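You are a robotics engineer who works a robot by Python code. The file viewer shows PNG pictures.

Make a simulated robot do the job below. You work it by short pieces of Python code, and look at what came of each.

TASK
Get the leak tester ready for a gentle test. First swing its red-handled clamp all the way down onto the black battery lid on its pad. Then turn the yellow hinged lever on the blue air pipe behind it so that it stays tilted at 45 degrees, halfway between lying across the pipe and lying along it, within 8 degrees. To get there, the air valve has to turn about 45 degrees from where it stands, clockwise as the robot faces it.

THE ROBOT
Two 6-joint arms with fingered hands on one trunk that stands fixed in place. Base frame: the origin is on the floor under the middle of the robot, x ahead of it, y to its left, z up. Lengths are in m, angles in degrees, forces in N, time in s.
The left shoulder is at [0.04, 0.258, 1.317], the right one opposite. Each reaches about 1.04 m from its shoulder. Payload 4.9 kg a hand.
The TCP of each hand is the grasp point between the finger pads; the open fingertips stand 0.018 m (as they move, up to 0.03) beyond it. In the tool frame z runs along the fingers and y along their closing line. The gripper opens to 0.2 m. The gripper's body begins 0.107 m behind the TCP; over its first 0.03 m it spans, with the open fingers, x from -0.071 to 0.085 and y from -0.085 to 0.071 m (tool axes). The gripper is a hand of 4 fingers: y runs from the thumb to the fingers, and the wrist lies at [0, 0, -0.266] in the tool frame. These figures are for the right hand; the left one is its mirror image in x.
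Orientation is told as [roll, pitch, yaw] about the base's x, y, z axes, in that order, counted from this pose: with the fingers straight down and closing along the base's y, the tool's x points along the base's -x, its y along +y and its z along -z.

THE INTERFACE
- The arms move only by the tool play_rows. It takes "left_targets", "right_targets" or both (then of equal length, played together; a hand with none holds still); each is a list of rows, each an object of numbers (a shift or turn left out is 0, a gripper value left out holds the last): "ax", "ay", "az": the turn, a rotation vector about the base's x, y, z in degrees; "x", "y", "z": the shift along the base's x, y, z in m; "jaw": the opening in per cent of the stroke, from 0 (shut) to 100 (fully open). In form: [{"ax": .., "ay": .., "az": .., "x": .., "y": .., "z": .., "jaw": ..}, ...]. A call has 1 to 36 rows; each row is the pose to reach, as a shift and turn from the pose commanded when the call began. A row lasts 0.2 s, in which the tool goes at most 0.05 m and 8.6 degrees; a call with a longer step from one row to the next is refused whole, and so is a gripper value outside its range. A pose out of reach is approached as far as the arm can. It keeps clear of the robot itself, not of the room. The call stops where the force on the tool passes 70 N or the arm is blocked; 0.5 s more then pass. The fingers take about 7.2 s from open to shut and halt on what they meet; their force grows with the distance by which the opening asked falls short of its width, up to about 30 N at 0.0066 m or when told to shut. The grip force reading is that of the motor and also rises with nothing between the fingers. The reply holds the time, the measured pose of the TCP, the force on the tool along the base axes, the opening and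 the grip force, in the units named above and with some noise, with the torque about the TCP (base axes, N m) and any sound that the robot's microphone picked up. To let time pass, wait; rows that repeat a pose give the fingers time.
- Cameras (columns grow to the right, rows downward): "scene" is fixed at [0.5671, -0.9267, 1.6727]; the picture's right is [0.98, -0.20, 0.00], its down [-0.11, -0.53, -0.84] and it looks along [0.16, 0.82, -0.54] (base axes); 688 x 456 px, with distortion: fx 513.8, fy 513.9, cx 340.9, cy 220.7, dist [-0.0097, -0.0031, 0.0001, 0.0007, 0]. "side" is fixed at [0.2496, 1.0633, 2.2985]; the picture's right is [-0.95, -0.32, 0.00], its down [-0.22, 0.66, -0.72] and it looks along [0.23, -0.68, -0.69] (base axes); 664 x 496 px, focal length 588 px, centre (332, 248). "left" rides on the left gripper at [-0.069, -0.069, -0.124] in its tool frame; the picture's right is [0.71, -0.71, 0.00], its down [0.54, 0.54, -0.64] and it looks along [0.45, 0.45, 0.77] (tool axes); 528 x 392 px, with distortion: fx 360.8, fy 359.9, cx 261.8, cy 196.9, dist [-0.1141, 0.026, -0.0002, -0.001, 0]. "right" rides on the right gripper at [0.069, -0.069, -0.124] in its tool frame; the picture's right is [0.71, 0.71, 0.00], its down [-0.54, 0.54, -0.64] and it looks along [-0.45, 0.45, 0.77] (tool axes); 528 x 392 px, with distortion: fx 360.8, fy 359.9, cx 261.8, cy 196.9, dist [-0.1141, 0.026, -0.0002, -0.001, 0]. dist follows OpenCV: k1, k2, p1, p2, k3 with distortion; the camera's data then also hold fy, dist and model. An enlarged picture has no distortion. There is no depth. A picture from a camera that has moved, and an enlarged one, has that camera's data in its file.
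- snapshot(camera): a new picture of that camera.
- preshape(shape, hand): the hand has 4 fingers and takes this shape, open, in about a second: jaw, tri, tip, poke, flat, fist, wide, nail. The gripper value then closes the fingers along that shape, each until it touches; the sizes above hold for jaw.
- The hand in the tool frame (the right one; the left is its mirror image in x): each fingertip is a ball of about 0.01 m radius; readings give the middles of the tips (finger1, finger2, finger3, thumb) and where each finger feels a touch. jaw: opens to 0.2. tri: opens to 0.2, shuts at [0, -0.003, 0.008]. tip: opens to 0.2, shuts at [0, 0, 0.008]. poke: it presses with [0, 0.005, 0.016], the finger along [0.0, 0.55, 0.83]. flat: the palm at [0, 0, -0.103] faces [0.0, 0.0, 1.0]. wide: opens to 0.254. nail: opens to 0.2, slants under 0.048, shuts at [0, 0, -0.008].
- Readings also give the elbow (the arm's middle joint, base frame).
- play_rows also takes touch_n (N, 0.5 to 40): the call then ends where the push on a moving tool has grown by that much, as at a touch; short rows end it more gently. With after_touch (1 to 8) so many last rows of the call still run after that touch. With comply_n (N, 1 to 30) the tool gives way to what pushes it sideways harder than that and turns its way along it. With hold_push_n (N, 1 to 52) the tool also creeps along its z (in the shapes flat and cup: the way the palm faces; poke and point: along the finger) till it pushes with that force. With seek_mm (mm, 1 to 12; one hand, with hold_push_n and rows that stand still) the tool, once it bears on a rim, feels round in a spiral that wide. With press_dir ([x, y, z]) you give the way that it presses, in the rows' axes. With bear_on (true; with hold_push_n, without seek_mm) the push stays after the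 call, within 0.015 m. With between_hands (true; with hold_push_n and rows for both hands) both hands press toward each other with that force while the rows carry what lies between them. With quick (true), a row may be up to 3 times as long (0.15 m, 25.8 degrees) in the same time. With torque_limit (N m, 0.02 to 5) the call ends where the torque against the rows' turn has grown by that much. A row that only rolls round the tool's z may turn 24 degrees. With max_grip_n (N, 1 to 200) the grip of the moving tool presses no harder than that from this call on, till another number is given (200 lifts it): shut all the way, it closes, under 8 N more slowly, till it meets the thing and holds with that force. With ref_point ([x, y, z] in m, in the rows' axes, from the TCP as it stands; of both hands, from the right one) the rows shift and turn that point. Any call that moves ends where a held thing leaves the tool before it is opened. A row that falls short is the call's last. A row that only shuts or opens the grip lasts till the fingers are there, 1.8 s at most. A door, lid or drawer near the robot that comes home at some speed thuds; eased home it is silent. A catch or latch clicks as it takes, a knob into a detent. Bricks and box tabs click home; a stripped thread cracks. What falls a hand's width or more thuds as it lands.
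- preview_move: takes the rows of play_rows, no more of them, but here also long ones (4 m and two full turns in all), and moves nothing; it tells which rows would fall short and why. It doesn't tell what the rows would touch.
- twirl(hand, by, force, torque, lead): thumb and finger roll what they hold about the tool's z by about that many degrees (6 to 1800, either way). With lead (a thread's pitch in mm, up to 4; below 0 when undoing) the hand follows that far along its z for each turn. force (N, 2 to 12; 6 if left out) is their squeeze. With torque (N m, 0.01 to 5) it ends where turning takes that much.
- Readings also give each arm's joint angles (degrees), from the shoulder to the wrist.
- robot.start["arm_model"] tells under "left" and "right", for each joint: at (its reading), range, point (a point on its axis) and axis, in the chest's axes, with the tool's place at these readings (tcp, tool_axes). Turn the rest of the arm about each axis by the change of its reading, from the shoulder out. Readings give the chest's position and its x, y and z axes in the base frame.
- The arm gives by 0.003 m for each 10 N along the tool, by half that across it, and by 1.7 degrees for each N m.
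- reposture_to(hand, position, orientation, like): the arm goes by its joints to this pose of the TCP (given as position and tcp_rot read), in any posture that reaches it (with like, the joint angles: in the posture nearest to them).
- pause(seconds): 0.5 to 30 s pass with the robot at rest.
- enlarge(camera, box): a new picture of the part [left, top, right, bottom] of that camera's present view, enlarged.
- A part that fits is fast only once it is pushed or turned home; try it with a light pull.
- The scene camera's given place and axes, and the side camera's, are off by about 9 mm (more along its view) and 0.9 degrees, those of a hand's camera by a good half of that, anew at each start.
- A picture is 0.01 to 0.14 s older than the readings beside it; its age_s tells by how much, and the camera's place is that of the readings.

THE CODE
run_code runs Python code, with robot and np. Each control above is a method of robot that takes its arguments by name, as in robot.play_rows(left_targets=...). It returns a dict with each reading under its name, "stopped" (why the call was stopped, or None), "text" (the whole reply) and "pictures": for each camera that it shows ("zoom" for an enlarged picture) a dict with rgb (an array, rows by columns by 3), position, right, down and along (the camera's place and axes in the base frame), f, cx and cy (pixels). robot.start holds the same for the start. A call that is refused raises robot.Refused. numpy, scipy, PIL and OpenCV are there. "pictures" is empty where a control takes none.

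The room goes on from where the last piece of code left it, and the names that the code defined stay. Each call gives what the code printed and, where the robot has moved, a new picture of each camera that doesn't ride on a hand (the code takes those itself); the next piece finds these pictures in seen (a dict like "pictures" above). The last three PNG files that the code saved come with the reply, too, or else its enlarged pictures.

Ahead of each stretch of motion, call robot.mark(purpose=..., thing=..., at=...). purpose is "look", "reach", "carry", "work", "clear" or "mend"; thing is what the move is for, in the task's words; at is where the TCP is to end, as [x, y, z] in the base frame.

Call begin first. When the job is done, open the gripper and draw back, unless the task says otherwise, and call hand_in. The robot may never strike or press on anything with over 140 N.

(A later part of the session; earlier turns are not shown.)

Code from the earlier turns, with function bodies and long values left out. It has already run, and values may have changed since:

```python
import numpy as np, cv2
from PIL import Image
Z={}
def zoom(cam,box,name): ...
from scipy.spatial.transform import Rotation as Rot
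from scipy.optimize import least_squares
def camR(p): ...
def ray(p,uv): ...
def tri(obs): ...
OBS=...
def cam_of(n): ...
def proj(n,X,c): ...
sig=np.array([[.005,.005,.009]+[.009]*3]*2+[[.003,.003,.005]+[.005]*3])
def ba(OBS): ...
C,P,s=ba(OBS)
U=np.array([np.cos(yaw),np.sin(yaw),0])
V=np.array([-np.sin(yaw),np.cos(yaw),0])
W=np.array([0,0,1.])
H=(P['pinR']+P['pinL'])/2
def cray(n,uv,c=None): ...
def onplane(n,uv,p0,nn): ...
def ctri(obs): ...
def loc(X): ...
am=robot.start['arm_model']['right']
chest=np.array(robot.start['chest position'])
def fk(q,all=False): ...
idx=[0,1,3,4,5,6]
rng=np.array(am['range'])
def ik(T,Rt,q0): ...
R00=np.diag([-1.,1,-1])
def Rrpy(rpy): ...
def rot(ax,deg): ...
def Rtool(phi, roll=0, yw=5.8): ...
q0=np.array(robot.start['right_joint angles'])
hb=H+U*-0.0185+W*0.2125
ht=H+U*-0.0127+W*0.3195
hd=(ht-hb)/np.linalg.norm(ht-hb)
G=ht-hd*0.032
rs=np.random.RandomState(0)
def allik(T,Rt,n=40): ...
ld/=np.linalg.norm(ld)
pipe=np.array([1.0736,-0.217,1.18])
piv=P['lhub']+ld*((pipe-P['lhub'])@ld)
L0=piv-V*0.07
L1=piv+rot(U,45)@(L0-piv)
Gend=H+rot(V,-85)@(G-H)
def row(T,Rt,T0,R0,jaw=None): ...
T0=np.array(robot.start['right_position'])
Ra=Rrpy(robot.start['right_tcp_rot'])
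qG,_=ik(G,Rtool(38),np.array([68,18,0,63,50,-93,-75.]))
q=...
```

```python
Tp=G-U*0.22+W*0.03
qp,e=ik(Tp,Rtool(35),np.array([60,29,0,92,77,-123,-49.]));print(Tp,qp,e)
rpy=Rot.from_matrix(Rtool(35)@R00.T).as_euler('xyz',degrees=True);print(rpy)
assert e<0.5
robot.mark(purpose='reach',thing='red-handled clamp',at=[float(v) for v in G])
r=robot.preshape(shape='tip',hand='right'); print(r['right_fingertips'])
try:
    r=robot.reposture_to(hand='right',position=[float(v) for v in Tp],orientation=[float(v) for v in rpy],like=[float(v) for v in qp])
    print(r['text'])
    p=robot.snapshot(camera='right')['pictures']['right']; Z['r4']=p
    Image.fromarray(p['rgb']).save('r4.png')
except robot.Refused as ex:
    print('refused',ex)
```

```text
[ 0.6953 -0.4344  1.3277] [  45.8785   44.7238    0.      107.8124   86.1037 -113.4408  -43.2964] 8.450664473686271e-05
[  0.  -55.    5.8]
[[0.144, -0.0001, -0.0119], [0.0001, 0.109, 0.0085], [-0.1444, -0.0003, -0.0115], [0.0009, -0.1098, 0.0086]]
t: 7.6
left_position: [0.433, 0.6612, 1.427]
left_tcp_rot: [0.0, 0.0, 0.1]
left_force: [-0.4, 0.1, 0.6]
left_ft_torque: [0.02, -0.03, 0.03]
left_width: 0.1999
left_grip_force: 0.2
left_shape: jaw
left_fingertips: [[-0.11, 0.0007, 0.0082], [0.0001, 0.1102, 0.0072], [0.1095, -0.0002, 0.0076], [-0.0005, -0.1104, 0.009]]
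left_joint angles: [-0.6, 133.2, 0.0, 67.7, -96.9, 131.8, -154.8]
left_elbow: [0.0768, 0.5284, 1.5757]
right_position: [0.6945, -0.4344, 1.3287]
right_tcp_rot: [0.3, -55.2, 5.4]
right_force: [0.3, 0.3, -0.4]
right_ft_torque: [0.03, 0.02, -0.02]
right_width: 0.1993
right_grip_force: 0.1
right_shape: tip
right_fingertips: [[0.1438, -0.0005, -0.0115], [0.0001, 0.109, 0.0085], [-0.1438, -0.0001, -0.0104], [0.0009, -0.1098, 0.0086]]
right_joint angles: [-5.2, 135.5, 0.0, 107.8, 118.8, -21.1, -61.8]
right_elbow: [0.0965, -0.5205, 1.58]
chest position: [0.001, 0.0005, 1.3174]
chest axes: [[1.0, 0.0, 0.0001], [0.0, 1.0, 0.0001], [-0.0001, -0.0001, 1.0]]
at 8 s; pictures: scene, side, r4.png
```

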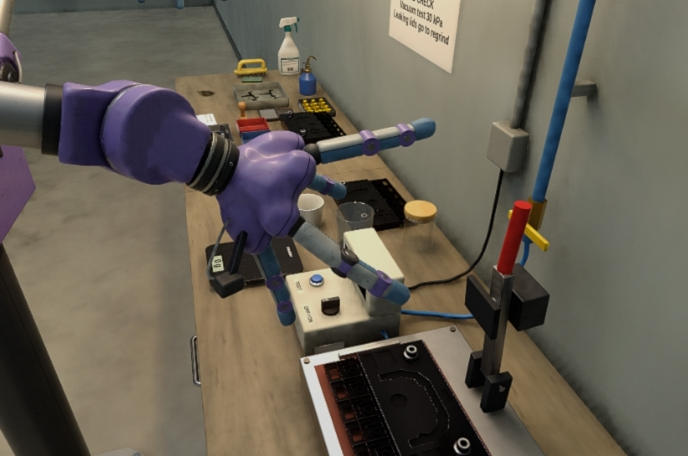

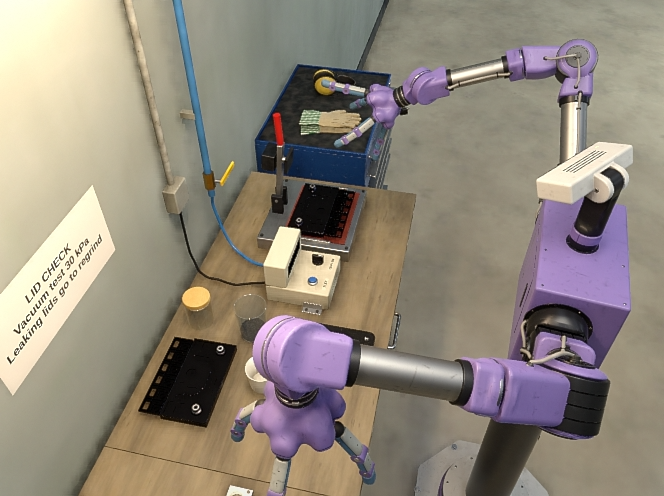

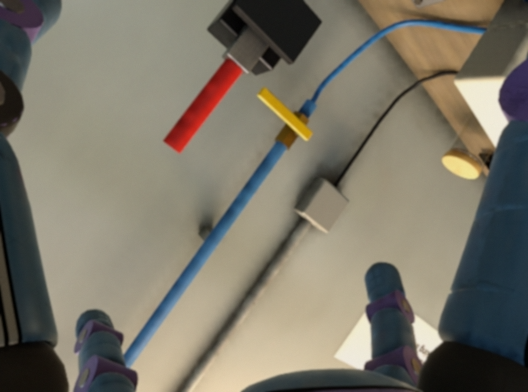

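```python
r_a=r
qa=np.array(r['right_joint angles']);Ta=np.array(r['right_position'])
for dx,dz,ph in [(0.16,0.02,35),(0.13,0.02,35),(0.10,0.015,35)]:
    Tq=G-U*dx+W*dz
    print('target',Tq,[q.round(0) for q in allik(Tq,Rtool(ph),20)])
    qp,e=ik(Tq,Rtool(ph),qG)
    for s_ in np.linspace(0,1,11):
        T,R_,pts=fk(qa+(qp-qa)*s_,True)
        d=(Tq-Ta)/np.linalg.norm(Tq-Ta); off=(T-Ta)-d*np.clip((T-Ta)@d,0,np.linalg.norm(Tq-Ta))
        print(round(s_,1),T,round(np.linalg.norm(off),3),'f3',T+R_@[-.144,0,-.011],'f2',T+R_@[0,.11,.008])
zoom('right',[140,0,340,170],'r5')
zoom('scene',[240,100,460,340],'sc6')
zoom('side',[300,60,420,160],'sd6')
```

```text
target [ 0.755  -0.4283  1.3177] [array([  51.,   34.,    0.,   98.,   75., -113.,  -51.]), array([-17., 146.,   0.,  98., -35.,  13.,  83.])]
0.0 [ 0.6965 -0.434   1.3286] 0.0 f3 [ 0.7692 -0.4272  1.4532] f2 [ 0.6923 -0.3238  1.3243]
0.1 [ 0.6825 -0.4758  1.3391] 0.044 f3 [ 0.7537 -0.4714  1.4646] f2 [ 0.6808 -0.3655  1.3355]
0.2 [ 0.6713 -0.5108  1.3407] 0.081 f3 [ 0.7413 -0.5087  1.467 ] f2 [ 0.6717 -0.4005  1.3379]
0.3 [ 0.6648 -0.5375  1.3352] 0.107 f3 [ 0.734  -0.5376  1.462 ] f2 [ 0.6671 -0.4272  1.3334]
0.4 [ 0.6643 -0.5546  1.325 ] 0.124 f3 [ 0.733  -0.5566  1.4521] f2 [ 0.6678 -0.4443  1.3241]
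0.5 [ 0.6703 -0.561   1.3129] 0.13 f3 [ 0.7389 -0.5644  1.4399] f2 [ 0.6744 -0.4508  1.3128]
0.6 [ 0.6822 -0.5562  1.3017] 0.125 f3 [ 0.7513 -0.5601  1.4285] f2 [ 0.6863 -0.446   1.3022]
0.7 [ 0.699  -0.5399  1.2944] 0.111 f3 [ 0.7689 -0.5434  1.4208] f2 [ 0.7021 -0.4297  1.295 ]
0.8 [ 0.7185 -0.5125  1.2935] 0.086 f3 [ 0.7896 -0.5141  1.4193] f2 [ 0.7199 -0.4022  1.2934]
0.9 [ 0.7382 -0.4748  1.3009] 0.049 f3 [ 0.8104 -0.4729  1.426 ] f2 [ 0.737  -0.3646  1.2992]
1.0 [ 0.755  -0.4283  1.3177] 0.0 f3 [ 0.8282 -0.4209  1.442 ] f2 [ 0.7504 -0.3182  1.3131]
target [ 0.7849 -0.4253  1.3177] [array([  54.,   29.,    0.,   92.,   70., -112.,  -56.])]
0.0 [ 0.6965 -0.434   1.3286] 0.0 f3 [ 0.7692 -0.4272  1.4532] f2 [ 0.6923 -0.3238  1.3243]
0.1 [ 0.6847 -0.4814  1.3453] 0.051 f3 [ 0.754  -0.4766  1.4719] f2 [ 0.6833 -0.3712  1.3411]
0.2 [ 0.6751 -0.5227  1.3509] 0.093 f3 [ 0.7415 -0.52    1.4791] f2 [ 0.6765 -0.4124  1.3472]
0.3 [ 0.6701 -0.5553  1.347 ] 0.125 f3 [ 0.7345 -0.555   1.4762] f2 [ 0.6741 -0.4451  1.3441]
0.4 [ 0.6716 -0.5771  1.3361] 0.145 f3 [ 0.7349 -0.5792  1.466 ] f2 [ 0.6776 -0.467   1.3344]
0.5 [ 0.6804 -0.5863  1.3217] 0.153 f3 [ 0.7435 -0.5905  1.4516] f2 [ 0.6876 -0.4762  1.3211]
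0.6 [ 0.6961 -0.5816  1.3074] 0.149 f3 [ 0.76   -0.5871  1.4368] f2 [ 0.7035 -0.4715  1.3078]
0.7 [ 0.7174 -0.5625  1.297 ] 0.133 f3 [ 0.783  -0.568   1.4255] f2 [ 0.7237 -0.4524  1.2978]
0.8 [ 0.7416 -0.5291  1.2937] 0.104 f3 [ 0.8097 -0.5329  1.421 ] f2 [ 0.7456 -0.4189  1.2941]
0.9 [ 0.7654 -0.4828  1.3002] 0.059 f3 [ 0.8362 -0.4823  1.426 ] f2 [ 0.7657 -0.3725  1.2989]
1.0 [ 0.7849 -0.4253  1.3177] 0.0 f3 [ 0.8581 -0.4179  1.442 ] f2 [ 0.7803 -0.3152  1.3131]
target [ 0.8147 -0.4223  1.3127] [array([  57.,   26.,    0.,   87.,   65., -108.,  -60.])]
0.0 [ 0.6965 -0.434   1.3286] 0.0 f3 [ 0.7692 -0.4272  1.4532] f2 [ 0.6923 -0.3238  1.3243]
0.1 [ 0.6871 -0.4869  1.3517] 0.058 f3 [ 0.7543 -0.4816  1.4794] f2 [ 0.686  -0.3767  1.3469]
0.2 [ 0.679  -0.5345  1.3614] 0.106 f3 [ 0.7416 -0.5312  1.4915] f2 [ 0.6814 -0.4243  1.3567]
0.3 [ 0.6753 -0.5733  1.359 ] 0.143 f3 [ 0.7346 -0.5726  1.4907] f2 [ 0.6811 -0.4632  1.3551]
0.4 [ 0.6785 -0.6002  1.3472] 0.168 f3 [ 0.7359 -0.6024  1.4797] f2 [ 0.6871 -0.4903  1.3446]
0.5 [ 0.6898 -0.6125  1.3299] 0.178 f3 [ 0.747  -0.6175  1.4624] f2 [ 0.7003 -0.5027  1.3289]
0.6 [ 0.7092 -0.6082  1.3116] 0.175 f3 [ 0.7677 -0.6153  1.4434] f2 [ 0.7202 -0.4984  1.312 ]
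0.7 [ 0.7351 -0.5862  1.297 ] 0.158 f3 [ 0.7964 -0.5938  1.4275] f2 [ 0.7448 -0.4763  1.2982]
0.8 [ 0.7643 -0.5467  1.2904] 0.123 f3 [ 0.8293 -0.5526  1.4192] f2 [ 0.771  -0.4366  1.2914]
0.9 [ 0.7924 -0.4912  1.2951] 0.07 f3 [ 0.8618 -0.4922  1.4218] f2 [ 0.7943 -0.3809  1.2943]
1.0 [ 0.8147 -0.4223  1.3127] 0.0 f3 [ 0.8879 -0.4148  1.437 ] f2 [ 0.8101 -0.3122  1.3081]
r5 (393, 528, 3) {'position': array([ 0.5608, -0.516 ,  1.3411]), 'right': array([-0.4706,  0.6659, -0.5789]), 'down': array([-0.2708,  0.5155,  0.8131]), 'along': array([ 0.8397,  0.5394, -0.0622]), 'f': 788.3, 'cx': 314.0, 'cy': 451.6, 'age_s': 0.024}
sc6 (452, 688, 3) {'position': array([ 0.5671, -0.9267,  1.6727]), 'right': array([ 0.9807, -0.1956,  0.    ]), 'down': array([-0.1058, -0.5306, -0.841 ]), 'along': array([ 0.1645,  0.8248, -0.541 ]), 'f': 967.0, 'cx': 326.9, 'cy': 227.4, 'age_s': 0.126}
sd6 (496, 664, 3) {'position': array([0.2496, 1.0633, 2.2985]), 'right': array([-0.9482, -0.3177,  0.    ]), 'down': array([-0.2207,  0.6588, -0.7192]), 'along': array([ 0.2285, -0.682 , -0.6948]), 'f': 2914.4, 'cx': 193.1, 'cy': 932.5, 'age_s': 0.076}
at 8 s; pictures: r5.png, sc6.png, sd6.png
```

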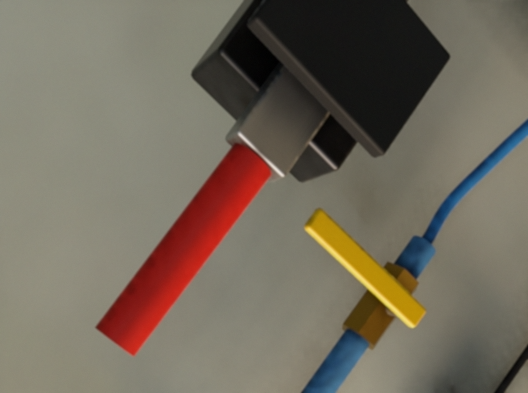

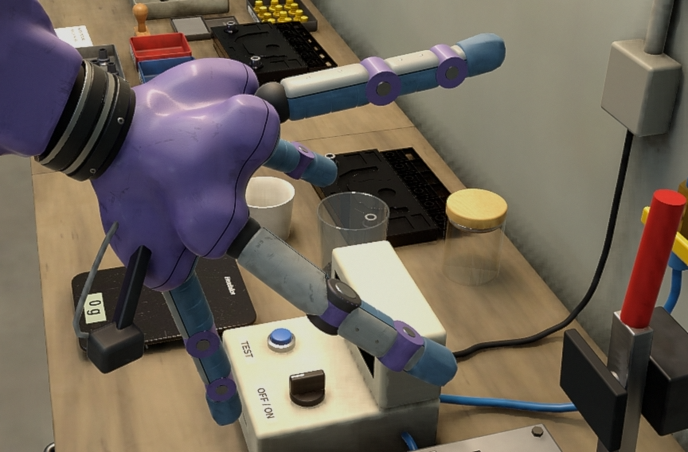

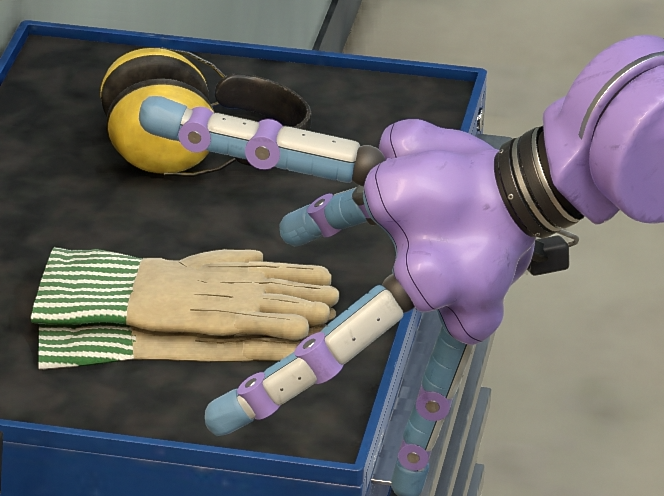

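```python
def tips(r):
    return np.array(r['right_position'])+np.array(r['right_fingertips'])@Rrpy(r['right_tcp_rot']).T
tp=tips(r_a)
KNOWN=[(tp[2],'sc6',(487,50)),(tp[2],'sd6',(156,114)),(tp[3],'sc6',(440,369)),(tp[3],'sd6',(295,230)),(tp[1],'sc6',(323,173)),(tp[1],'sd6',(222,419)),(tp[0],'sc6',(227,411))]
OBS['htop'].append(('r5',(115,342)));OBS['ltip'].append(('r5',(312,218)));OBS['lhub'].append(('r5',(418,319)))
def ba(OBS):
    keys=list(OBS)
    def res(x):
        c=x[:18].reshape(3,6); r=[(c/sig).ravel()]
        for i,k in enumerate(keys):
            X=x[18+3*i:21+3*i]
            for n,uv in OBS[k]:
                u,z=proj(n,X,c); r.append((u-uv)*z/Z[n]['f']/0.0008)
        for X,n,uv in KNOWN:
            u,z=proj(n,X,c); r.append((u-uv)*z/Z[n]['f']/0.0015)
        return np.concatenate(r)
    s=least_squares(res,np.concatenate([np.zeros(18)]+[tri(OBS[k]) for k in keys]))
    return s.x[:18].reshape(3,6),{k:s.x[18+3*i:21+3*i] for i,k in enumerate(keys)},s
C,P2,s=ba(OBS);print(C,s.cost,s.fun[-14:])
for k in OBS: print(k,P[k],P2[k])
P=P2
Tq=G-U*0.13+W*0.02
qp,e=ik(Tq,Rtool(35),qG)
try:
    r=robot.reposture_to(hand='right',position=[float(v) for v in Tq],orientation=[float(v) for v in rpy],like=[float(v) for v in qp])
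    print({k:v for k,v in r.items() if k.startswith('right') or k in('t','stopped')})
    p=robot.snapshot(camera='right')['pictures']['right']; Z['r6']=p
    Image.fromarray(p['rgb']).save('r6.png')
except robot.Refused as ex:
    print('refused',ex)
```

```text
[[ 0.0075  0.0021  0.0061  0.0026 -0.0024 -0.0139]
 [-0.0017 -0.0021  0.0012  0.0019  0.0051 -0.0037]
 [ 0.0021  0.0002 -0.0025  0.0009  0.0046 -0.0019]] 13.143238259339558 [ 1.3802  1.2918 -0.6101  0.5856 -1.0607 -0.6983  0.1424  0.3557  0.7187  0.0076 -0.0485 -1.2878  0.0639 -0.5266]
htop [ 0.9159 -0.412   1.3294] [ 0.9171 -0.4071  1.3288]
hbase [ 0.9102 -0.4133  1.2226] [ 0.911  -0.4085  1.2221]
termR [ 0.8423 -0.5161  0.9929] [ 0.8426 -0.5112  0.9931]
termL [ 0.8231 -0.3263  0.9925] [ 0.8228 -0.3216  0.993 ]
bBL [ 0.9321 -0.2561  0.9544] [ 0.9313 -0.2509  0.9549]
bFL [ 0.6419 -0.2856  0.9544] [ 0.6416 -0.2817  0.9555]
bBR [ 0.9636 -0.5636  0.9546] [ 0.9638 -0.5579  0.9547]
bFR [ 0.6734 -0.5926  0.9555] [ 0.6741 -0.5884  0.956 ]
pinR [ 0.933  -0.4472  1.0091] [ 0.933  -0.442   1.0093]
pinL [ 0.9241 -0.3742  1.0112] [ 0.9239 -0.3691  1.0114]
ltip [ 1.0396 -0.318   1.1808] [ 1.0397 -0.3127  1.1804]
lhub [ 1.0286 -0.2106  1.1801] [ 1.0283 -0.2051  1.1801]
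refused it found no way there; nothing moved
at 8 s; pictures: scene, side
```

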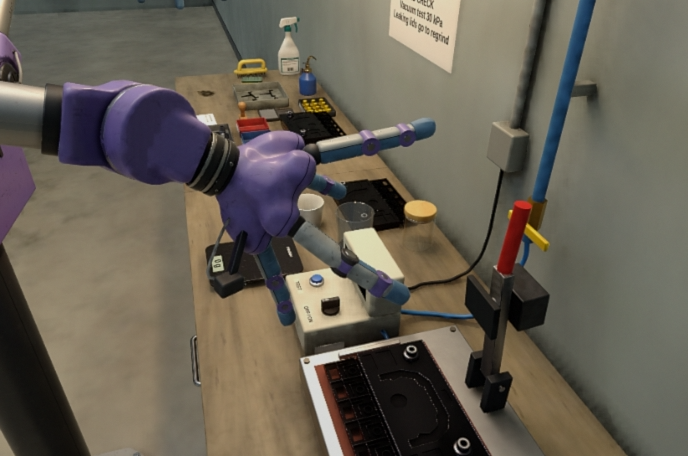

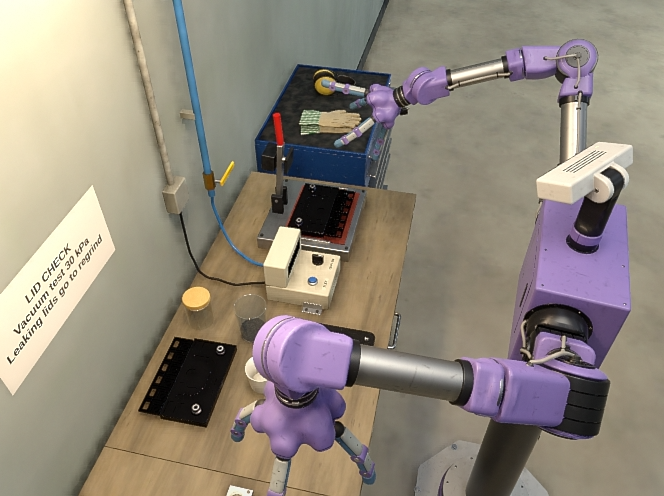

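```python
H=(P['pinR']+P['pinL'])/2
hb=H+U*-0.0178+W*0.2118; ht=P['htop']; hd=(ht-hb)/np.linalg.norm(ht-hb); G=ht-hd*0.032
print(H,G,hd)
Tc=Tp.copy();Rc=Rtool(35)
for dx,dz,ph in [(0.13,0.02,35),(0.10,0.015,35),(0.13,0.02,25),(0.13,0.02,15),(0.1,0.0,25),(0.05,0.01,35),(0,0,35),(0,0,25)]:
    Tq=G-U*dx+W*dz
    t=robot.preview_move(right_targets=[row(Tq,Rtool(ph),Tc,Rc)])
    print(dx,dz,ph,ik(Tq,Rtool(ph),qG)[0].round(0),t['text'].split('\n')[0])
print(t.keys())
```

```text
[ 0.9285 -0.4055  1.0103] [ 0.9152 -0.4071  1.2968] [0.059  0.0027 0.9983]
0.13 0.02 35 [  54.   29.    0.   93.   70. -112.  -55.] right hand would fall short: row 1 (row 1: joint 2 at its end (1 is at the shoulder); short by 0.034 m and 0.0 degrees; another posture of the arm reaches the last pose)
0.1 0.015 35 [  57.   25.    0.   87.   65. -108.  -60.] right hand would fall short: row 1 (row 1: joint 2 at its end (1 is at the shoulder); short by 0.063 m and 0.0 degrees; another posture of the arm reaches the last pose)
0.13 0.02 25 [ 46.  33.   0.  99.  65. -94. -60.] right hand would fall short: row 1 (row 1: joint 2 at its end (1 is at the shoulder); short by 0.02 m and 2.0 degrees; another posture of the arm reaches the last pose)
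0.13 0.02 15 [ 38.  37.   0. 104.  60. -75. -64.] right hand would fall short: row 1 (row 1: the arm can't take that pose from this posture; short by 0.047 m and 11.0 degrees; another posture of the arm reaches the last pose)
0.1 0.0 25 [ 47.  29.   0.  94.  61. -90. -65.] right hand would fall short: row 1 (row 1: joint 2 at its end (1 is at the shoulder); short by 0.038 m and 3.0 degrees; another posture of the arm reaches the last pose)
0.05 0.01 35 [  62.   21.    0.   76.   57. -102.  -67.] right hand would fall short: row 1 (row 1: joint 2 at its end (1 is at the shoulder); short by 0.114 m and 0.0 degrees; another posture of the arm reaches the last pose)
0 0 35 [ 68.  17.   0.  63.  50. -93. -75.] right hand would fall short: row 1 (row 1: joint 2 at its end (1 is at the shoulder); short by 0.164 m and 0.0 degrees; another posture of the arm reaches the last pose)
0 0 25 [ 60.  19.   0.  71.  49. -81. -78.] right hand would fall short: row 1 (row 1: joint 2 at its end (1 is at the shoulder); short by 0.152 m and 7.0 degrees; another posture of the arm reaches the last pose)
dict_keys(['stopped', 'text', 'right hand would fall short', 'right fingertips at the last pose, as now bent (base frame)', 'pictures'])
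at 8 s; pictures: scene, side
```

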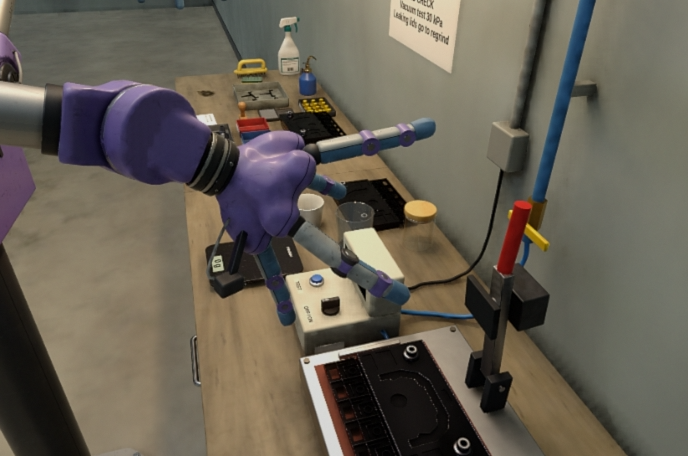

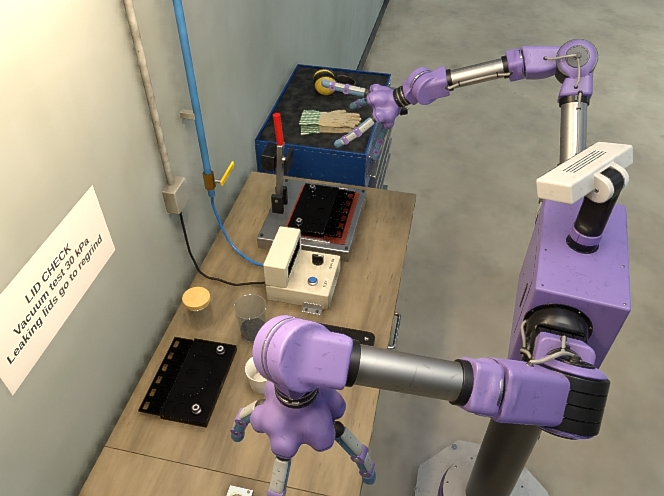

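```python
def dev(qa,qb):
    A=fk(qa)[0];B=fk(qb)[0];d=(B-A)/np.linalg.norm(B-A);m=0;zmin=9
    for s_ in np.linspace(0,1,15):
        T=fk(qa+(qb-qa)*s_)[0];off=(T-A)-d*np.clip((T-A)@d,0,np.linalg.norm(B-A));m=max(m,np.linalg.norm(off));zmin=min(zmin,T[2])
    return round(m,3),round(min(A[2],B[2])-zmin,3)
print('first',dev(q0,qa))
for dx in [0.12,0.14,0.17,0.20]:
  for dy in [0,0.03]:
    for dz in [-0.02,0.03]:
      for ph in [25,35,42]:
        Tq=G-U*dx+V*dy+W*dz
        q,e=ik(Tq,Rtool(ph),qG)
        if q[1]<32.7 and e<.5: print(dx,dy,dz,ph,q.round(0),dev(qa,q))
```

```text
first (np.float64(0.229), np.float64(0.0))
0.12 0 -0.02 25 [ 42.  33.   0.  99.  62. -88. -63.] (np.float64(0.124), np.float64(0.009))
0.12 0 -0.02 35 [  50.   28.    0.   93.   67. -106.  -59.] (np.float64(0.153), np.float64(0.014))
0.12 0 -0.02 42 [  56.   25.    0.   87.   69. -117.  -55.] (np.float64(0.177), np.float64(0.019))
0.12 0 0.03 25 [ 49.  31.   0.  97.  64. -95. -61.] (np.float64(0.13), np.float64(0.022))
0.12 0 0.03 35 [  57.   27.    0.   90.   68. -112.  -56.] (np.float64(0.163), np.float64(0.028))
0.12 0 0.03 42 [  62.   24.    0.   84.   71. -123.  -53.] (np.float64(0.19), np.float64(0.035))
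0.12 0.03 -0.02 25 [ 42.  28.   0. 101.  59. -91. -61.] (np.float64(0.114), np.float64(0.016))
0.12 0.03 -0.02 35 [  50.   25.    0.   95.   64. -109.  -56.] (np.float64(0.142), np.float64(0.021))
0.12 0.03 -0.02 42 [  55.   22.    0.   90.   67. -120.  -52.] (np.float64(0.165), np.float64(0.026))
0.12 0.03 0.03 25 [ 48.  27.   0.  99.  62. -98. -59.] (np.float64(0.118), np.float64(0.031))
0.12 0.03 0.03 35 [  56.   23.    0.   93.   66. -115.  -54.] (np.float64(0.15), np.float64(0.036))
0.12 0.03 0.03 42 [  62.   21.    0.   87.   69. -126.  -50.] (np.float64(0.175), np.float64(0.042))
0.14 0 -0.02 35 [  48.   31.    0.   97.   70. -107.  -56.] (np.float64(0.137), np.float64(0.013))
0.14 0 -0.02 42 [  53.   28.    0.   92.   73. -119.  -52.] (np.float64(0.161), np.float64(0.018))
0.14 0 0.03 35 [  55.   29.    0.   94.   72. -114.  -53.] (np.float64(0.147), np.float64(0.028))
0.14 0 0.03 42 [  60.   26.    0.   88.   75. -126.  -49.] (np.float64(0.172), np.float64(0.035))
0.14 0.03 -0.02 25 [ 39.  32.   0. 105.  62. -92. -58.] (np.float64(0.103), np.float64(0.017))
0.14 0.03 -0.02 35 [  47.   27.    0.   99.   67. -110.  -53.] (np.float64(0.128), np.float64(0.021))
0.14 0.03 -0.02 42 [  53.   24.    0.   94.   71. -122.  -49.] (np.float64(0.15), np.float64(0.027))
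0.14 0.03 0.03 25 [ 46.  30.   0. 103.  64. -99. -56.] (np.float64(0.104), np.float64(0.033))
0.14 0.03 0.03 35 [  54.   26.    0.   97.   70. -117.  -51.] (np.float64(0.134), np.float64(0.038))
0.14 0.03 0.03 42 [  60.   23.    0.   91.   73. -129.  -46.] (np.float64(0.158), np.float64(0.044))
0.17 0 -0.02 42 [  50.   32.    0.   97.   78. -121.  -48.] (np.float64(0.14), np.float64(0.019))
0.17 0 0.03 42 [  57.   30.    0.   94.   81. -129.  -44.] (np.float64(0.148), np.float64(0.036))
0.17 0.03 -0.02 35 [  44.   32.    0.  105.   72. -111.  -49.] (np.float64(0.113), np.float64(0.022))
0.17 0.03 -0.02 42 [  50.   28.    0.  100.   77. -125.  -44.] (np.float64(0.132), np.float64(0.028))
0.17 0.03 0.03 35 [  52.   30.    0.  102.   75. -119.  -46.] (np.float64(0.115), np.float64(0.04))
0.17 0.03 0.03 42 [  57.   26.    0.   97.   80. -133.  -41.] (np.float64(0.137), np.float64(0.047))
0.2 0.03 -0.02 42 [  47.   32.    0.  105.   82. -127.  -40.] (np.float64(0.12), np.float64(0.029))
0.2 0.03 0.03 42 [  55.   30.    0.  102.   87. -136.  -35.] (np.float64(0.121), np.float64(0.049))
at 8 s; pictures: none, as the robot has not moved
```

```python
def show(r): print({k:v for k,v in r.items() if (k.startswith('right') or not (k.startswith('left') or k.startswith('chest') or k in('text','pictures')))})
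def rpy_of(Rt): return [float(v) for v in Rot.from_matrix(Rt@R00.T).as_euler('xyz',degrees=True)]
for dx,dy,dz,ph in [(0.14,0.02,0.02,30),(0.17,0.03,0.03,35),(0.14,0.03,0.03,25),(0.12,0.015,0.0,25),(0.12,0.03,0.0,18)]:
    Tq=G-U*dx+V*dy+W*dz
    qp,e=ik(Tq,Rtool(ph),qG)
    if qp[1]>32.3: print('skip',qp); continue
    try:
        r=robot.reposture_to(hand='right',position=[float(v) for v in Tq],orientation=rpy_of(Rtool(ph)),like=[float(v) for v in qp])
        print('went',dx,dy,dz,ph);show(r);Tc=Tq.copy();Rc=Rtool(ph)
        p=robot.snapshot(camera='right')['pictures']['right']; Z['r6']=p
        Image.fromarray(p['rgb']).save('r6.png')
        break
    except robot.Refused as ex:
        print('refused',dx,dy,dz,ph,qp.round(0),ex)
```

```text
refused 0.14 0.02 0.02 30 [  49.   30.    0.  100.   68. -106.  -55.] it found no way there; nothing moved
refused 0.17 0.03 0.03 35 [  52.   30.    0.  102.   75. -119.  -46.] it found no way there; nothing moved
refused 0.14 0.03 0.03 25 [ 46.  30.   0. 103.  64. -99. -56.] it found no way there; nothing moved
refused 0.12 0.015 0.0 25 [ 45.  30.   0.  99.  62. -92. -61.] it found no way there; nothing moved
refused 0.12 0.03 0.0 18 [ 39.  30.   0. 104.  56. -81. -63.] it found no way there; nothing moved
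at 8 s; pictures: scene, side
```

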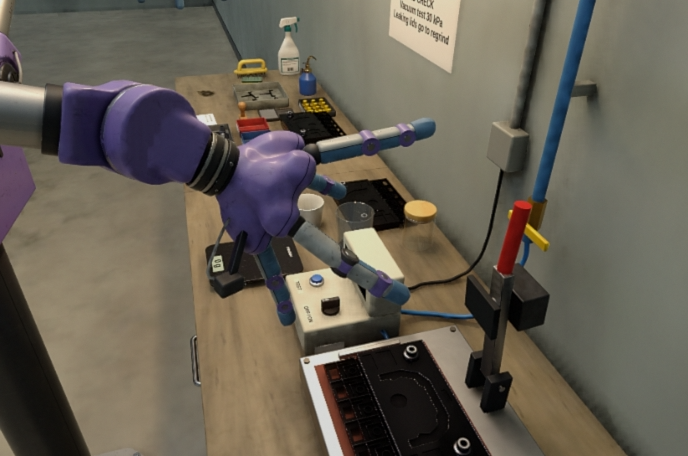

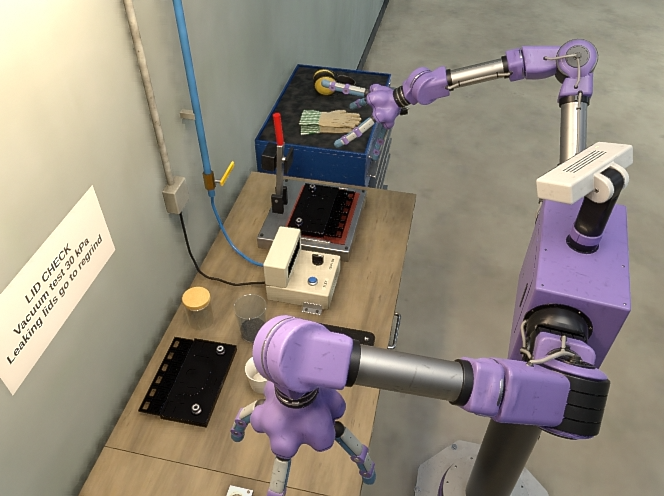

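```python
def rows_from(poses,jaws=None):
    return [row(T,R_,Tc,Rc,None if jaws is None else jaws[i]) for i,(T,R_) in enumerate(poses)]
def ortho(R_): u,s,vt=np.linalg.svd(R_); return u@vt
qa,_=ik(Tc,Rc,qa)
Tpre=G-U*0.07+W*0.012
qpre,_=ik(Tpre,Rtool(35),qG)
# nearest pose to the present one with joint 2 at 90, same hand direction
def f(x):
    q=np.array([x[0],90,0,*x[1:]]);T,R_=fk(q)
    return np.concatenate([(T-Tc)*100,Rot.from_matrix(ortho(R_)@Rc.T).as_rotvec()*500])
x=least_squares(f,[20,115,100,-65,-55]).x; qm=np.array([x[0],90,0,*x[1:]]);print(qa,qm,qpre,fk(qm)[0])
from scipy.interpolate import CubicSpline
for n in [12,20,30]:
    sp=CubicSpline([0,0.42,1],np.stack([qa,qm,qpre]))
    qs=sp(np.linspace(0,1,n+1)[1:]); poses=[(fk(q)[0],ortho(fk(q)[1])) for q in qs]
    print(n,robot.preview_move(right_targets=rows_from(poses))['text'].split('\n')[0])
for q,(T,R_) in list(zip(qs,poses))[::3]: print(q.round(0),T,np.round(rpy_of(R_),0))
```

```text
[ -5.0709 135.2988   0.     107.8121 119.3255 -21.5665 -62.4786] [ 20.3998  90.       0.     116.5793  96.1053 -67.1122 -46.2539] [  59.8528   22.2889    0.       80.4747   59.9109 -104.5998  -64.3304] [ 0.6357 -0.4599  1.3056]
12 right hand would fall short: row 11, 12 (row 11: joint 2, 4 at its end (1 is at the shoulder); short by 0.006 m and 0.0 degrees; another posture of the arm reaches the last pose)
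20 right hand would fall short: row 19, 20 (row 19: joint 2, 4 at its end (1 is at the shoulder); short by 0.032 m and 3.0 degrees; another posture of the arm reaches the last pose)
30 right hand would fall short: row 28, 29, 30 (row 28: joint 2, 4 at its end (1 is at the shoulder); short by 0.019 m and 2.0 degrees; another posture of the arm reaches the last pose)
[ -3. 132.   0. 110. 118. -26. -60.] [ 0.6801 -0.4351  1.3151] [  1. -53.   5.]
[  3. 121.   0. 114. 112. -38. -55.] [ 0.6457 -0.4359  1.2914] [  3. -50.   4.]
[  9. 111.   0. 116. 107. -49. -50.] [ 0.6286 -0.4391  1.2853] [  3. -50.   5.]
[ 15. 100.   0. 117. 101. -59. -48.] [ 0.6271 -0.4477  1.2925] [  2. -52.   6.]
[ 21.  89.   0. 116.  95. -68. -46.] [ 0.6377 -0.4622  1.3079] [ -0. -56.   6.]
[ 28.  77.   0. 114.  89. -77. -46.] [ 0.6571 -0.4809  1.3255] [ -1. -59.   4.]
[ 34.  66.   0. 110.  83. -84. -47.] [ 0.6842 -0.4992  1.3389] [ -0. -62.   1.]
[ 41.  54.   0. 104.  77. -91. -50.] [ 0.7192 -0.5093  1.343 ] [  2. -63.  -2.]
[ 48.  42.   0.  97.  71. -97. -54.] [ 0.7628 -0.5004  1.3361] [  3. -62.  -4.]
[  55.   30.    0.   87.   64. -102.  -60.] [ 0.8126 -0.4613  1.3209] [  2. -59.  -0.]
at 8 s; pictures: scene, side
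```

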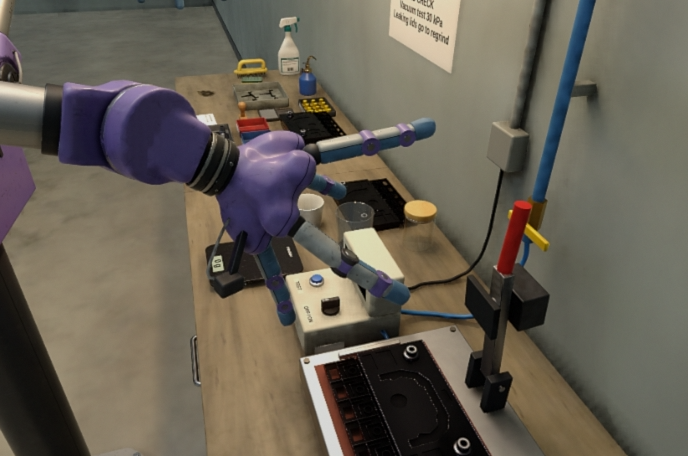

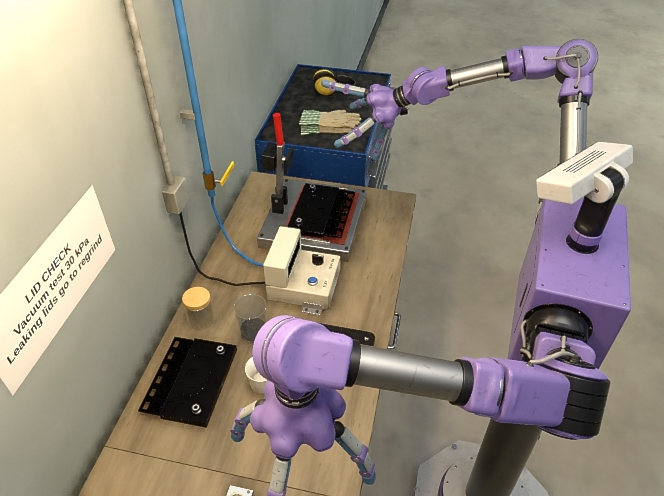

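```python
def jac(q):
    T,R_=fk(q);J=[]
    for i in idx:
        d=np.array(q,float);d[i]+=0.01;T2,R2=fk(d)
        J.append(np.concatenate([T2-T,Rot.from_matrix(ortho(R2)@ortho(R_).T).as_rotvec()])/np.radians(0.01))
    return np.array(J).T
for q2 in [86,88,90,92,94]:
    qq=qm.copy();qq[1]=q2;print(q2,np.linalg.det(jac(qq)))
Jm=jac(qm);u_,s_,vt_=np.linalg.svd(Jm);print(s_,u_[:,-1],vt_[-1])
Tm,Rm=fk(qm);Rm=ortho(Rm)
nout=u_[:3,-1]/np.linalg.norm(u_[:3,-1]);nout*=np.sign(nout@(Tm-Tc));print(nout)
ax2=Jm[3:,1];sh=fk(qm,True)[2][1];print(ax2)
from scipy.interpolate import PchipInterpolator
def path(keys,ts,n,cls=PchipInterpolator):
    Y=np.array([np.concatenate([T,Rot.from_matrix(R_@Rc.T).as_rotvec()]) for T,R_ in keys])
    y=cls(ts,Y)(np.arange(1,n+1))
    return [(v[:3],Rot.from_rotvec(v[3:]).as_matrix()@Rc) for v in y]
def cross(over,a1,a2,inn):
    k1=(sh+rot(ax2,a1)@(Tm+nout*over-sh),rot(ax2,a1)@Rm)
    k2=(sh+rot(ax2,-a2)@(Tm-nout*inn-sh),rot(ax2,-a2)@Rm)
    return path([(Tc,Rc),k1,k2,(Tpre,Rtool(35))],[0,7,10,22],22)
for over in [0.002,0.005,0.01]:
    for a1,a2 in [(3,3),(6,6),(10,10)]:
        for inn in [0.003,0.012]:
            print(over,a1,a2,inn,robot.preview_move(right_targets=rows_from(cross(over,a1,a2,inn)))['text'].split('\n')[0][:170])
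```

```text
86 -0.001550335647929445
88 -0.0007766670224613323
90 -2.049703926960176e-06
92 0.0007725724985156304
94 0.0015462557732473347
[1.7543 1.3704 1.33   0.2806 0.2052 0.    ] [-0.8493 -0.3637 -0.3158  0.0624 -0.1978  0.06  ] [-0.3444  0.6187  0.0001  0.0935  0.6955 -0.078 ]
[-0.8698 -0.3725 -0.3235]
[-0.9373  0.     -0.3485]
0.002 3 3 0.003 every row is in reach
0.002 3 3 0.012 every row is in reach
0.002 6 6 0.003 every row is in reach
0.002 6 6 0.012 every row is in reach
0.002 10 10 0.003 every row is in reach
0.002 10 10 0.012 right hand would fall short: row 16, 17, 18, 19, 20, 21, 22 (row 16: joint 4 at its end (1 is at the shoulder); short by 0.013 m and 0.0 degrees; another posture of the a
0.005 3 3 0.003 right hand would fall short: row 7, 8 (row 7: the arm can't take that pose from this posture; short by 0.004 m and 0.0 degrees; another posture of the arm reaches the las
0.005 3 3 0.012 right hand would fall short: row 7, 8 (row 7: the arm can't take that pose from this posture; short by 0.005 m and 0.0 degrees; another posture of the arm reaches the las
0.005 6 6 0.003 right hand would fall short: row 8 (row 8: the arm can't take that pose from this posture; short by 0.016 m and 3.0 degrees; another posture of the arm reaches the last p
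0.005 6 6 0.012 right hand would fall short: row 7 (row 7: the arm can't take that pose from this posture; short by 0.003 m and 0.0 degrees; another posture of the arm reaches the last p
0.005 10 10 0.003 right hand would fall short: row 9 (row 9: the arm can't take that pose from this posture; short by 0.032 m and 7.0 degrees; another posture of the arm reaches the last p
0.005 10 10 0.012 every row is in reach
0.01 3 3 0.003 right hand would fall short: row 6, 7, 8, 9 (row 6: the arm can't take that pose from this posture; short by 0.007 m and 0.0 degrees; another posture of the arm reaches t
0.01 3 3 0.012 right hand would fall short: row 6, 7, 8 (row 6: the arm can't take that pose from this posture; short by 0.007 m and 0.0 degrees; another posture of the arm reaches the 
0.01 6 6 0.003 right hand would fall short: row 6, 7, 8, 9 (row 6: the arm can't take that pose from this posture; short by 0.006 m and 0.0 degrees; another posture of the arm reaches t
0.01 6 6 0.012 right hand would fall short: row 5, 6, 7, 8 (row 5: the arm can't take that pose from this posture; short by 0.003 m and 0.0 degrees; another posture of the arm reaches t
0.01 10 10 0.003 right hand would fall short: row 6, 7, 8, 9 (row 6: the arm can't take that pose from this posture; short by 0.006 m and 0.0 degrees; another posture of the arm reaches t
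0.01 10 10 0.012 right hand would fall short: row 6, 7, 8 (row 6: the arm can't take that pose from this posture; short by 0.006 m and 0.0 degrees; another posture of the arm reaches the
at 8 s; pictures: scene, side
```

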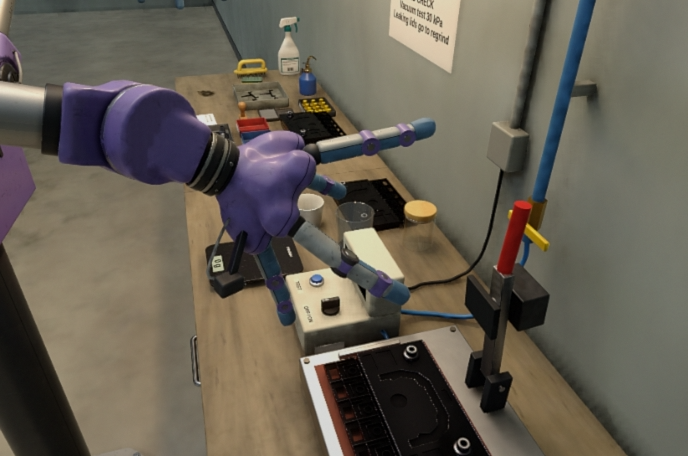

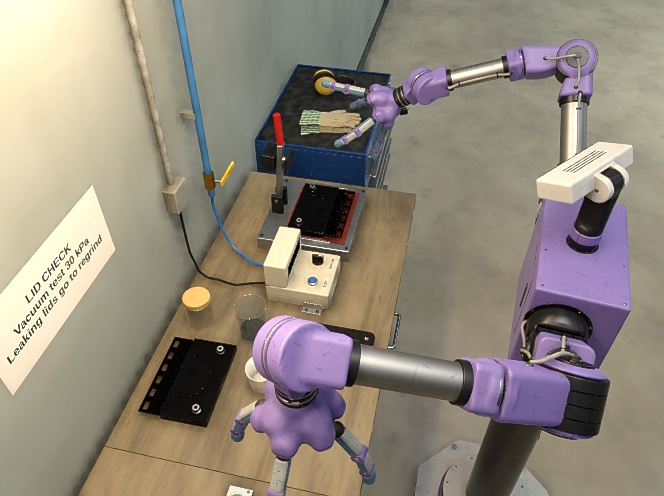

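```python
poses=cross(0.002,5,5,0.003)
later=[(G,Rtool(35))]+[(H+rot(V,-th)@(G-H),Rtool(35+20*th/85)) for th in np.linspace(12,85,7)]
later+=[(np.array([0.62,-0.43,1.12]),Rtool(50,5)),(np.array([0.75,-0.36,1.24]),Rtool(28,50)),(L0-U*0.08,Rtool(8,90)),(L0,Rtool(8,90)),(piv+rot(U,45)@(L0-piv),rot(U,45)@Rtool(8,90))]
t=robot.preview_move(right_targets=rows_from(poses+later))['text'];print(t)
jaws=np.linspace(100,40,len(poses)+1)[1:]
t2=robot.preview_move(right_targets=rows_from(poses,jaws))['text'];print(t2)
if t.startswith('every') and t2.startswith('every'):
    robot.mark(purpose='reach',thing='red-handled clamp',at=[float(v) for v in G])
    r=robot.play_rows(right_targets=rows_from(poses,jaws));show(r)
    Tc,Rc=poses[-1]
    p=robot.snapshot(camera='right')['pictures']['right']; Z['r6']=p
    Image.fromarray(p['rgb']).save('r6.png')
```

```text
every row is in reach
right fingertips at the last pose, as now bent (base frame): [[1.014, -0.172, 1.234], [1.065, -0.344, 1.206], [1.034, -0.374, 1.03], [1.019, -0.194, 1.053]]
every row is in reach
right fingertips at the last pose, as now bent (base frame): [[0.754, -0.423, 1.197], [0.841, -0.305, 1.304], [0.919, -0.407, 1.433], [0.863, -0.523, 1.304]]
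{'stopped': None, 't': 12.5, 'right_position': [0.8447, -0.4128, 1.309], 'right_tcp_rot': [0.2, -54.8, 5.8], 'right_force': [-0.3, -0.1, 0.7], 'right_ft_torque': [0.01, -0.01, 0.02], 'right_width': 0.0789, 'right_grip_force': 0.1, 'right_shape': 'tip', 'right_fingertips': [[0.1445, -0.0005, -0.0117], [0.0006, 0.0451, 0.0063], [-0.145, 0.0002, -0.0116], [0.0, -0.0484, 0.0082]], 'right_joint angles': [60.2, 22.0, 0.0, 80.0, 60.0, -104.8, -64.5], 'right_elbow': [0.3548, -0.3987, 1.1727], "right joints allow a turn about the tool's z of": [230.0, -100.0]}
at 12 s; pictures: scene, side, r6.png
```

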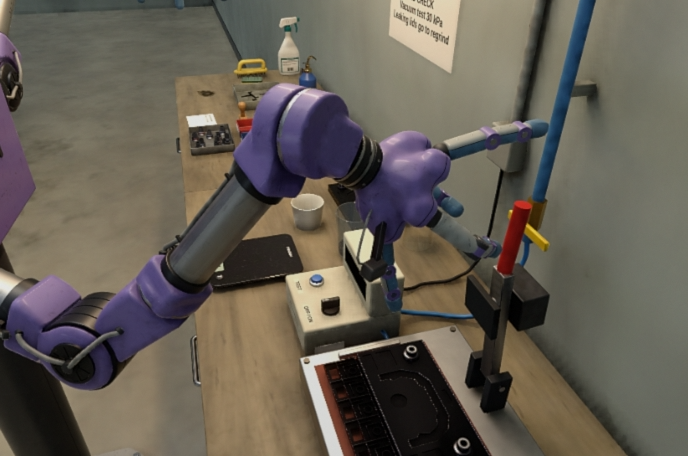

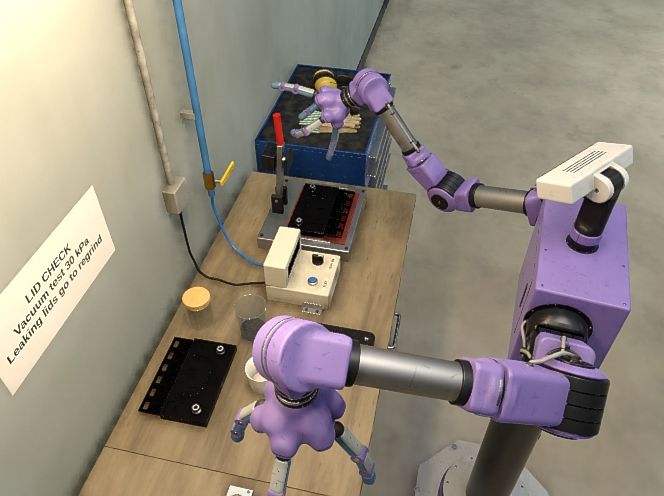

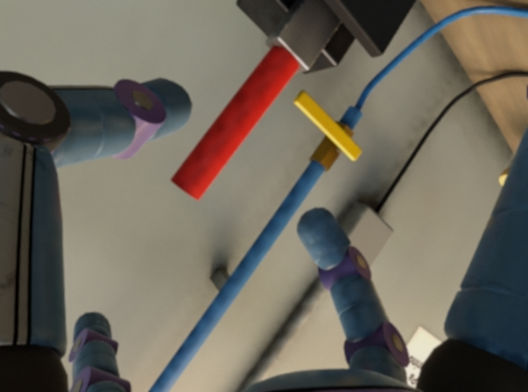

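```python
r_b=r
zoom('right',[120,20,400,260],'r7')
zoom('scene',[400,105,570,290],'sc7')
zoom('side',[260,65,360,165],'sd7')
```

```text
r7 (393, 528, 3) {'position': array([ 0.7127, -0.4983,  1.3218]), 'right': array([-0.4812,  0.6608, -0.576 ]), 'down': array([-0.2688,  0.5142,  0.8144]), 'along': array([ 0.8344,  0.5468, -0.0697]), 'f': 566.5, 'cx': 266.5, 'cy': 291.2, 'age_s': 0.047}
sc7 (452, 688, 3) {'position': array([ 0.5671, -0.9267,  1.6727]), 'right': array([ 0.9807, -0.1956,  0.    ]), 'down': array([-0.1058, -0.5306, -0.841 ]), 'along': array([ 0.1645,  0.8248, -0.541 ]), 'f': 1253.9, 'cx': -8.2, 'cy': 282.8, 'age_s': 0.082}
sd7 (496, 664, 3) {'position': array([0.2496, 1.0633, 2.2985]), 'right': array([-0.9482, -0.3177,  0.    ]), 'down': array([-0.2207,  0.6588, -0.7192]), 'along': array([ 0.2285, -0.682 , -0.6948]), 'f': 2914.4, 'cx': 441.1, 'cy': 907.7, 'age_s': 0.098}
at 12 s; pictures: r7.png, sc7.png, sd7.png
```

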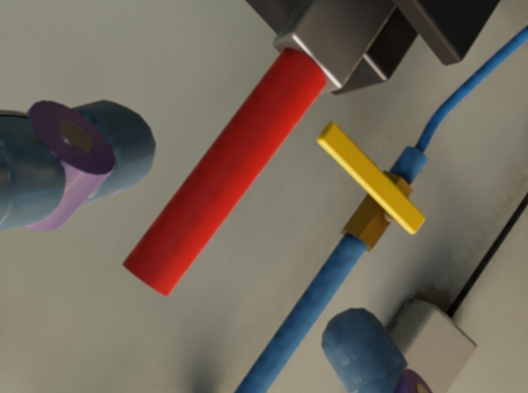

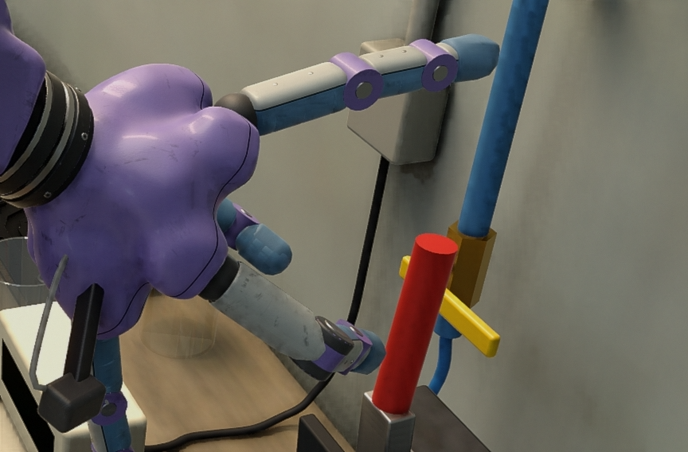

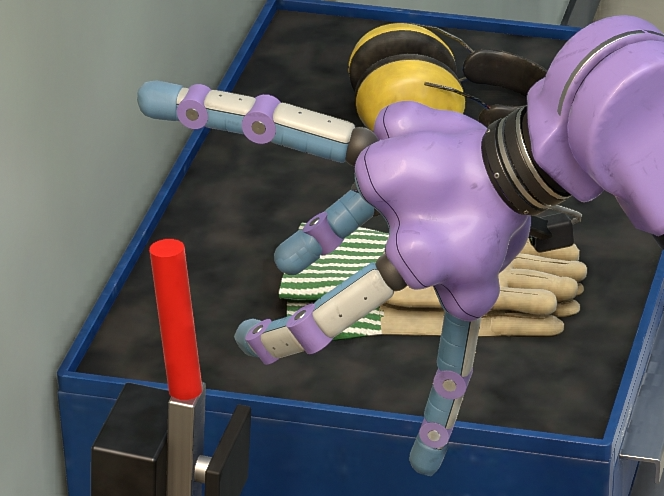

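```python
tp=tips(r_b)
KNOWN+=[(tp[3],'r7',(126,143)),(tp[1],'r7',(349,336)),(tp[2],'sc7',(479,57)),(tp[1],'sc7',(275,258)),(tp[3],'sc7',(367,355)),(tp[2],'sd7',(153,98)),(tp[3],'sd7',(290,258)),(tp[1],'sd7',(250,336)),(tp[0],'sd7',(425,459))]
OBS['htop'].append(('r7',(145,280)));OBS['ltip'].append(('r7',(325,131)));OBS['lhub'].append(('r7',(419,226)))
OBS['hbase']=[('sc3',(228,386)),('sd3',(334.5,161)),('r7',(307,64)),('r5',(255,157))]
C,P2,s=ba(OBS);print(C,s.cost,s.fun[-18:])
for k in OBS: print(k,P[k],P2[k],[ (n,np.round(proj(n,P2[k],C)[0]-uv,1).tolist()) for n,uv in OBS[k]] if k in('htop','hbase','ltip','lhub') else '')
P=P2
H=(P['pinR']+P['pinL'])/2
print(H,loc(P['htop']),loc(P['hbase']))
for a,b in [('bBL','bFL'),('bBR','bFR')]: d=P[a]-P[b];print(np.degrees(np.arctan2(d[1],d[0])))
for a,b in [('bBL','bBR'),('bFL','bFR'),('lhub','ltip')]: d=P[a]-P[b];print(np.degrees(np.arctan2(-d[0],d[1])))
```

```text
[[ 0.006  -0.0002  0.005  -0.0003 -0.0006 -0.0153]
 [-0.0004 -0.0005  0.0005  0.003   0.0043 -0.0032]
 [ 0.0041  0.0044 -0.0052  0.0064  0.0003 -0.003 ]] 29.20504433842956 [-0.9154  1.0683  0.6468  0.0841  0.5489  0.3374 -0.4801 -0.4222 -0.8021 -0.9543  0.2151 -0.3249 -0.4597  0.0169  1.4589 -0.1501 -0.6091 -0.2954]
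htop [ 0.9171 -0.4071  1.3288] [ 0.9171 -0.4071  1.3303] [('sc3', [0.1, -1.2]), ('sd3', [0.1, -0.1]), ('r1', [0.8, 0.3]), ('r5', [-2.4, -1.8]), ('r7', [2.7, 0.6])]
hbase [ 0.911  -0.4085  1.2221] [ 0.9114 -0.4083  1.2231] [('sc3', [-1.6, 0.6]), ('sd3', [-0.4, 0.7]), ('r7', [1.3, 2.3]), ('r5', [-3.0, -1.6])]
termR [ 0.8426 -0.5112  0.9931] [ 0.8433 -0.5125  0.9933] 
termL [ 0.8228 -0.3216  0.993 ] [ 0.8234 -0.3226  0.9929] 
bBL [ 0.9313 -0.2509  0.9549] [ 0.9321 -0.2521  0.9544] 
bFL [ 0.6416 -0.2817  0.9555] [ 0.6419 -0.2825  0.955 ] 
bBR [ 0.9638 -0.5579  0.9547] [ 0.9653 -0.5603  0.9541] 
bFR [ 0.6741 -0.5884  0.956 ] [ 0.675  -0.5906  0.9551] 
pinR [ 0.933  -0.442   1.0093] [ 0.9333 -0.4436  1.0102] 
pinL [ 0.9239 -0.3691  1.0114] [ 0.9248 -0.3703  1.0112] 
ltip [ 1.0397 -0.3127  1.1804] [ 1.0404 -0.3135  1.1809] [('sc3', [1.9, 0.5]), ('r1', [0.2, -0.4]), ('sd2', [0.2, -0.9]), ('r5', [-1.0, -0.4]), ('r7', [1.9, 1.0])]
lhub [ 1.0283 -0.2051  1.1801] [ 1.0287 -0.2055  1.1805] [('sc3', [-2.1, -2.8]), ('r1', [-1.0, 0.1]), ('sd2', [-0.9, 0.6]), ('r5', [-0.8, -1.1]), ('r7', [0.6, -0.2])]
[ 0.929  -0.407   1.0107] [-0.0119  0.0011  0.3196] [-0.0177  0.0005  0.2124]
5.985267700834364
5.949034158074903
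6.140198101728311
6.121973529088987
6.194486690985143
at 12 s; pictures: none, as the robot has not moved
```

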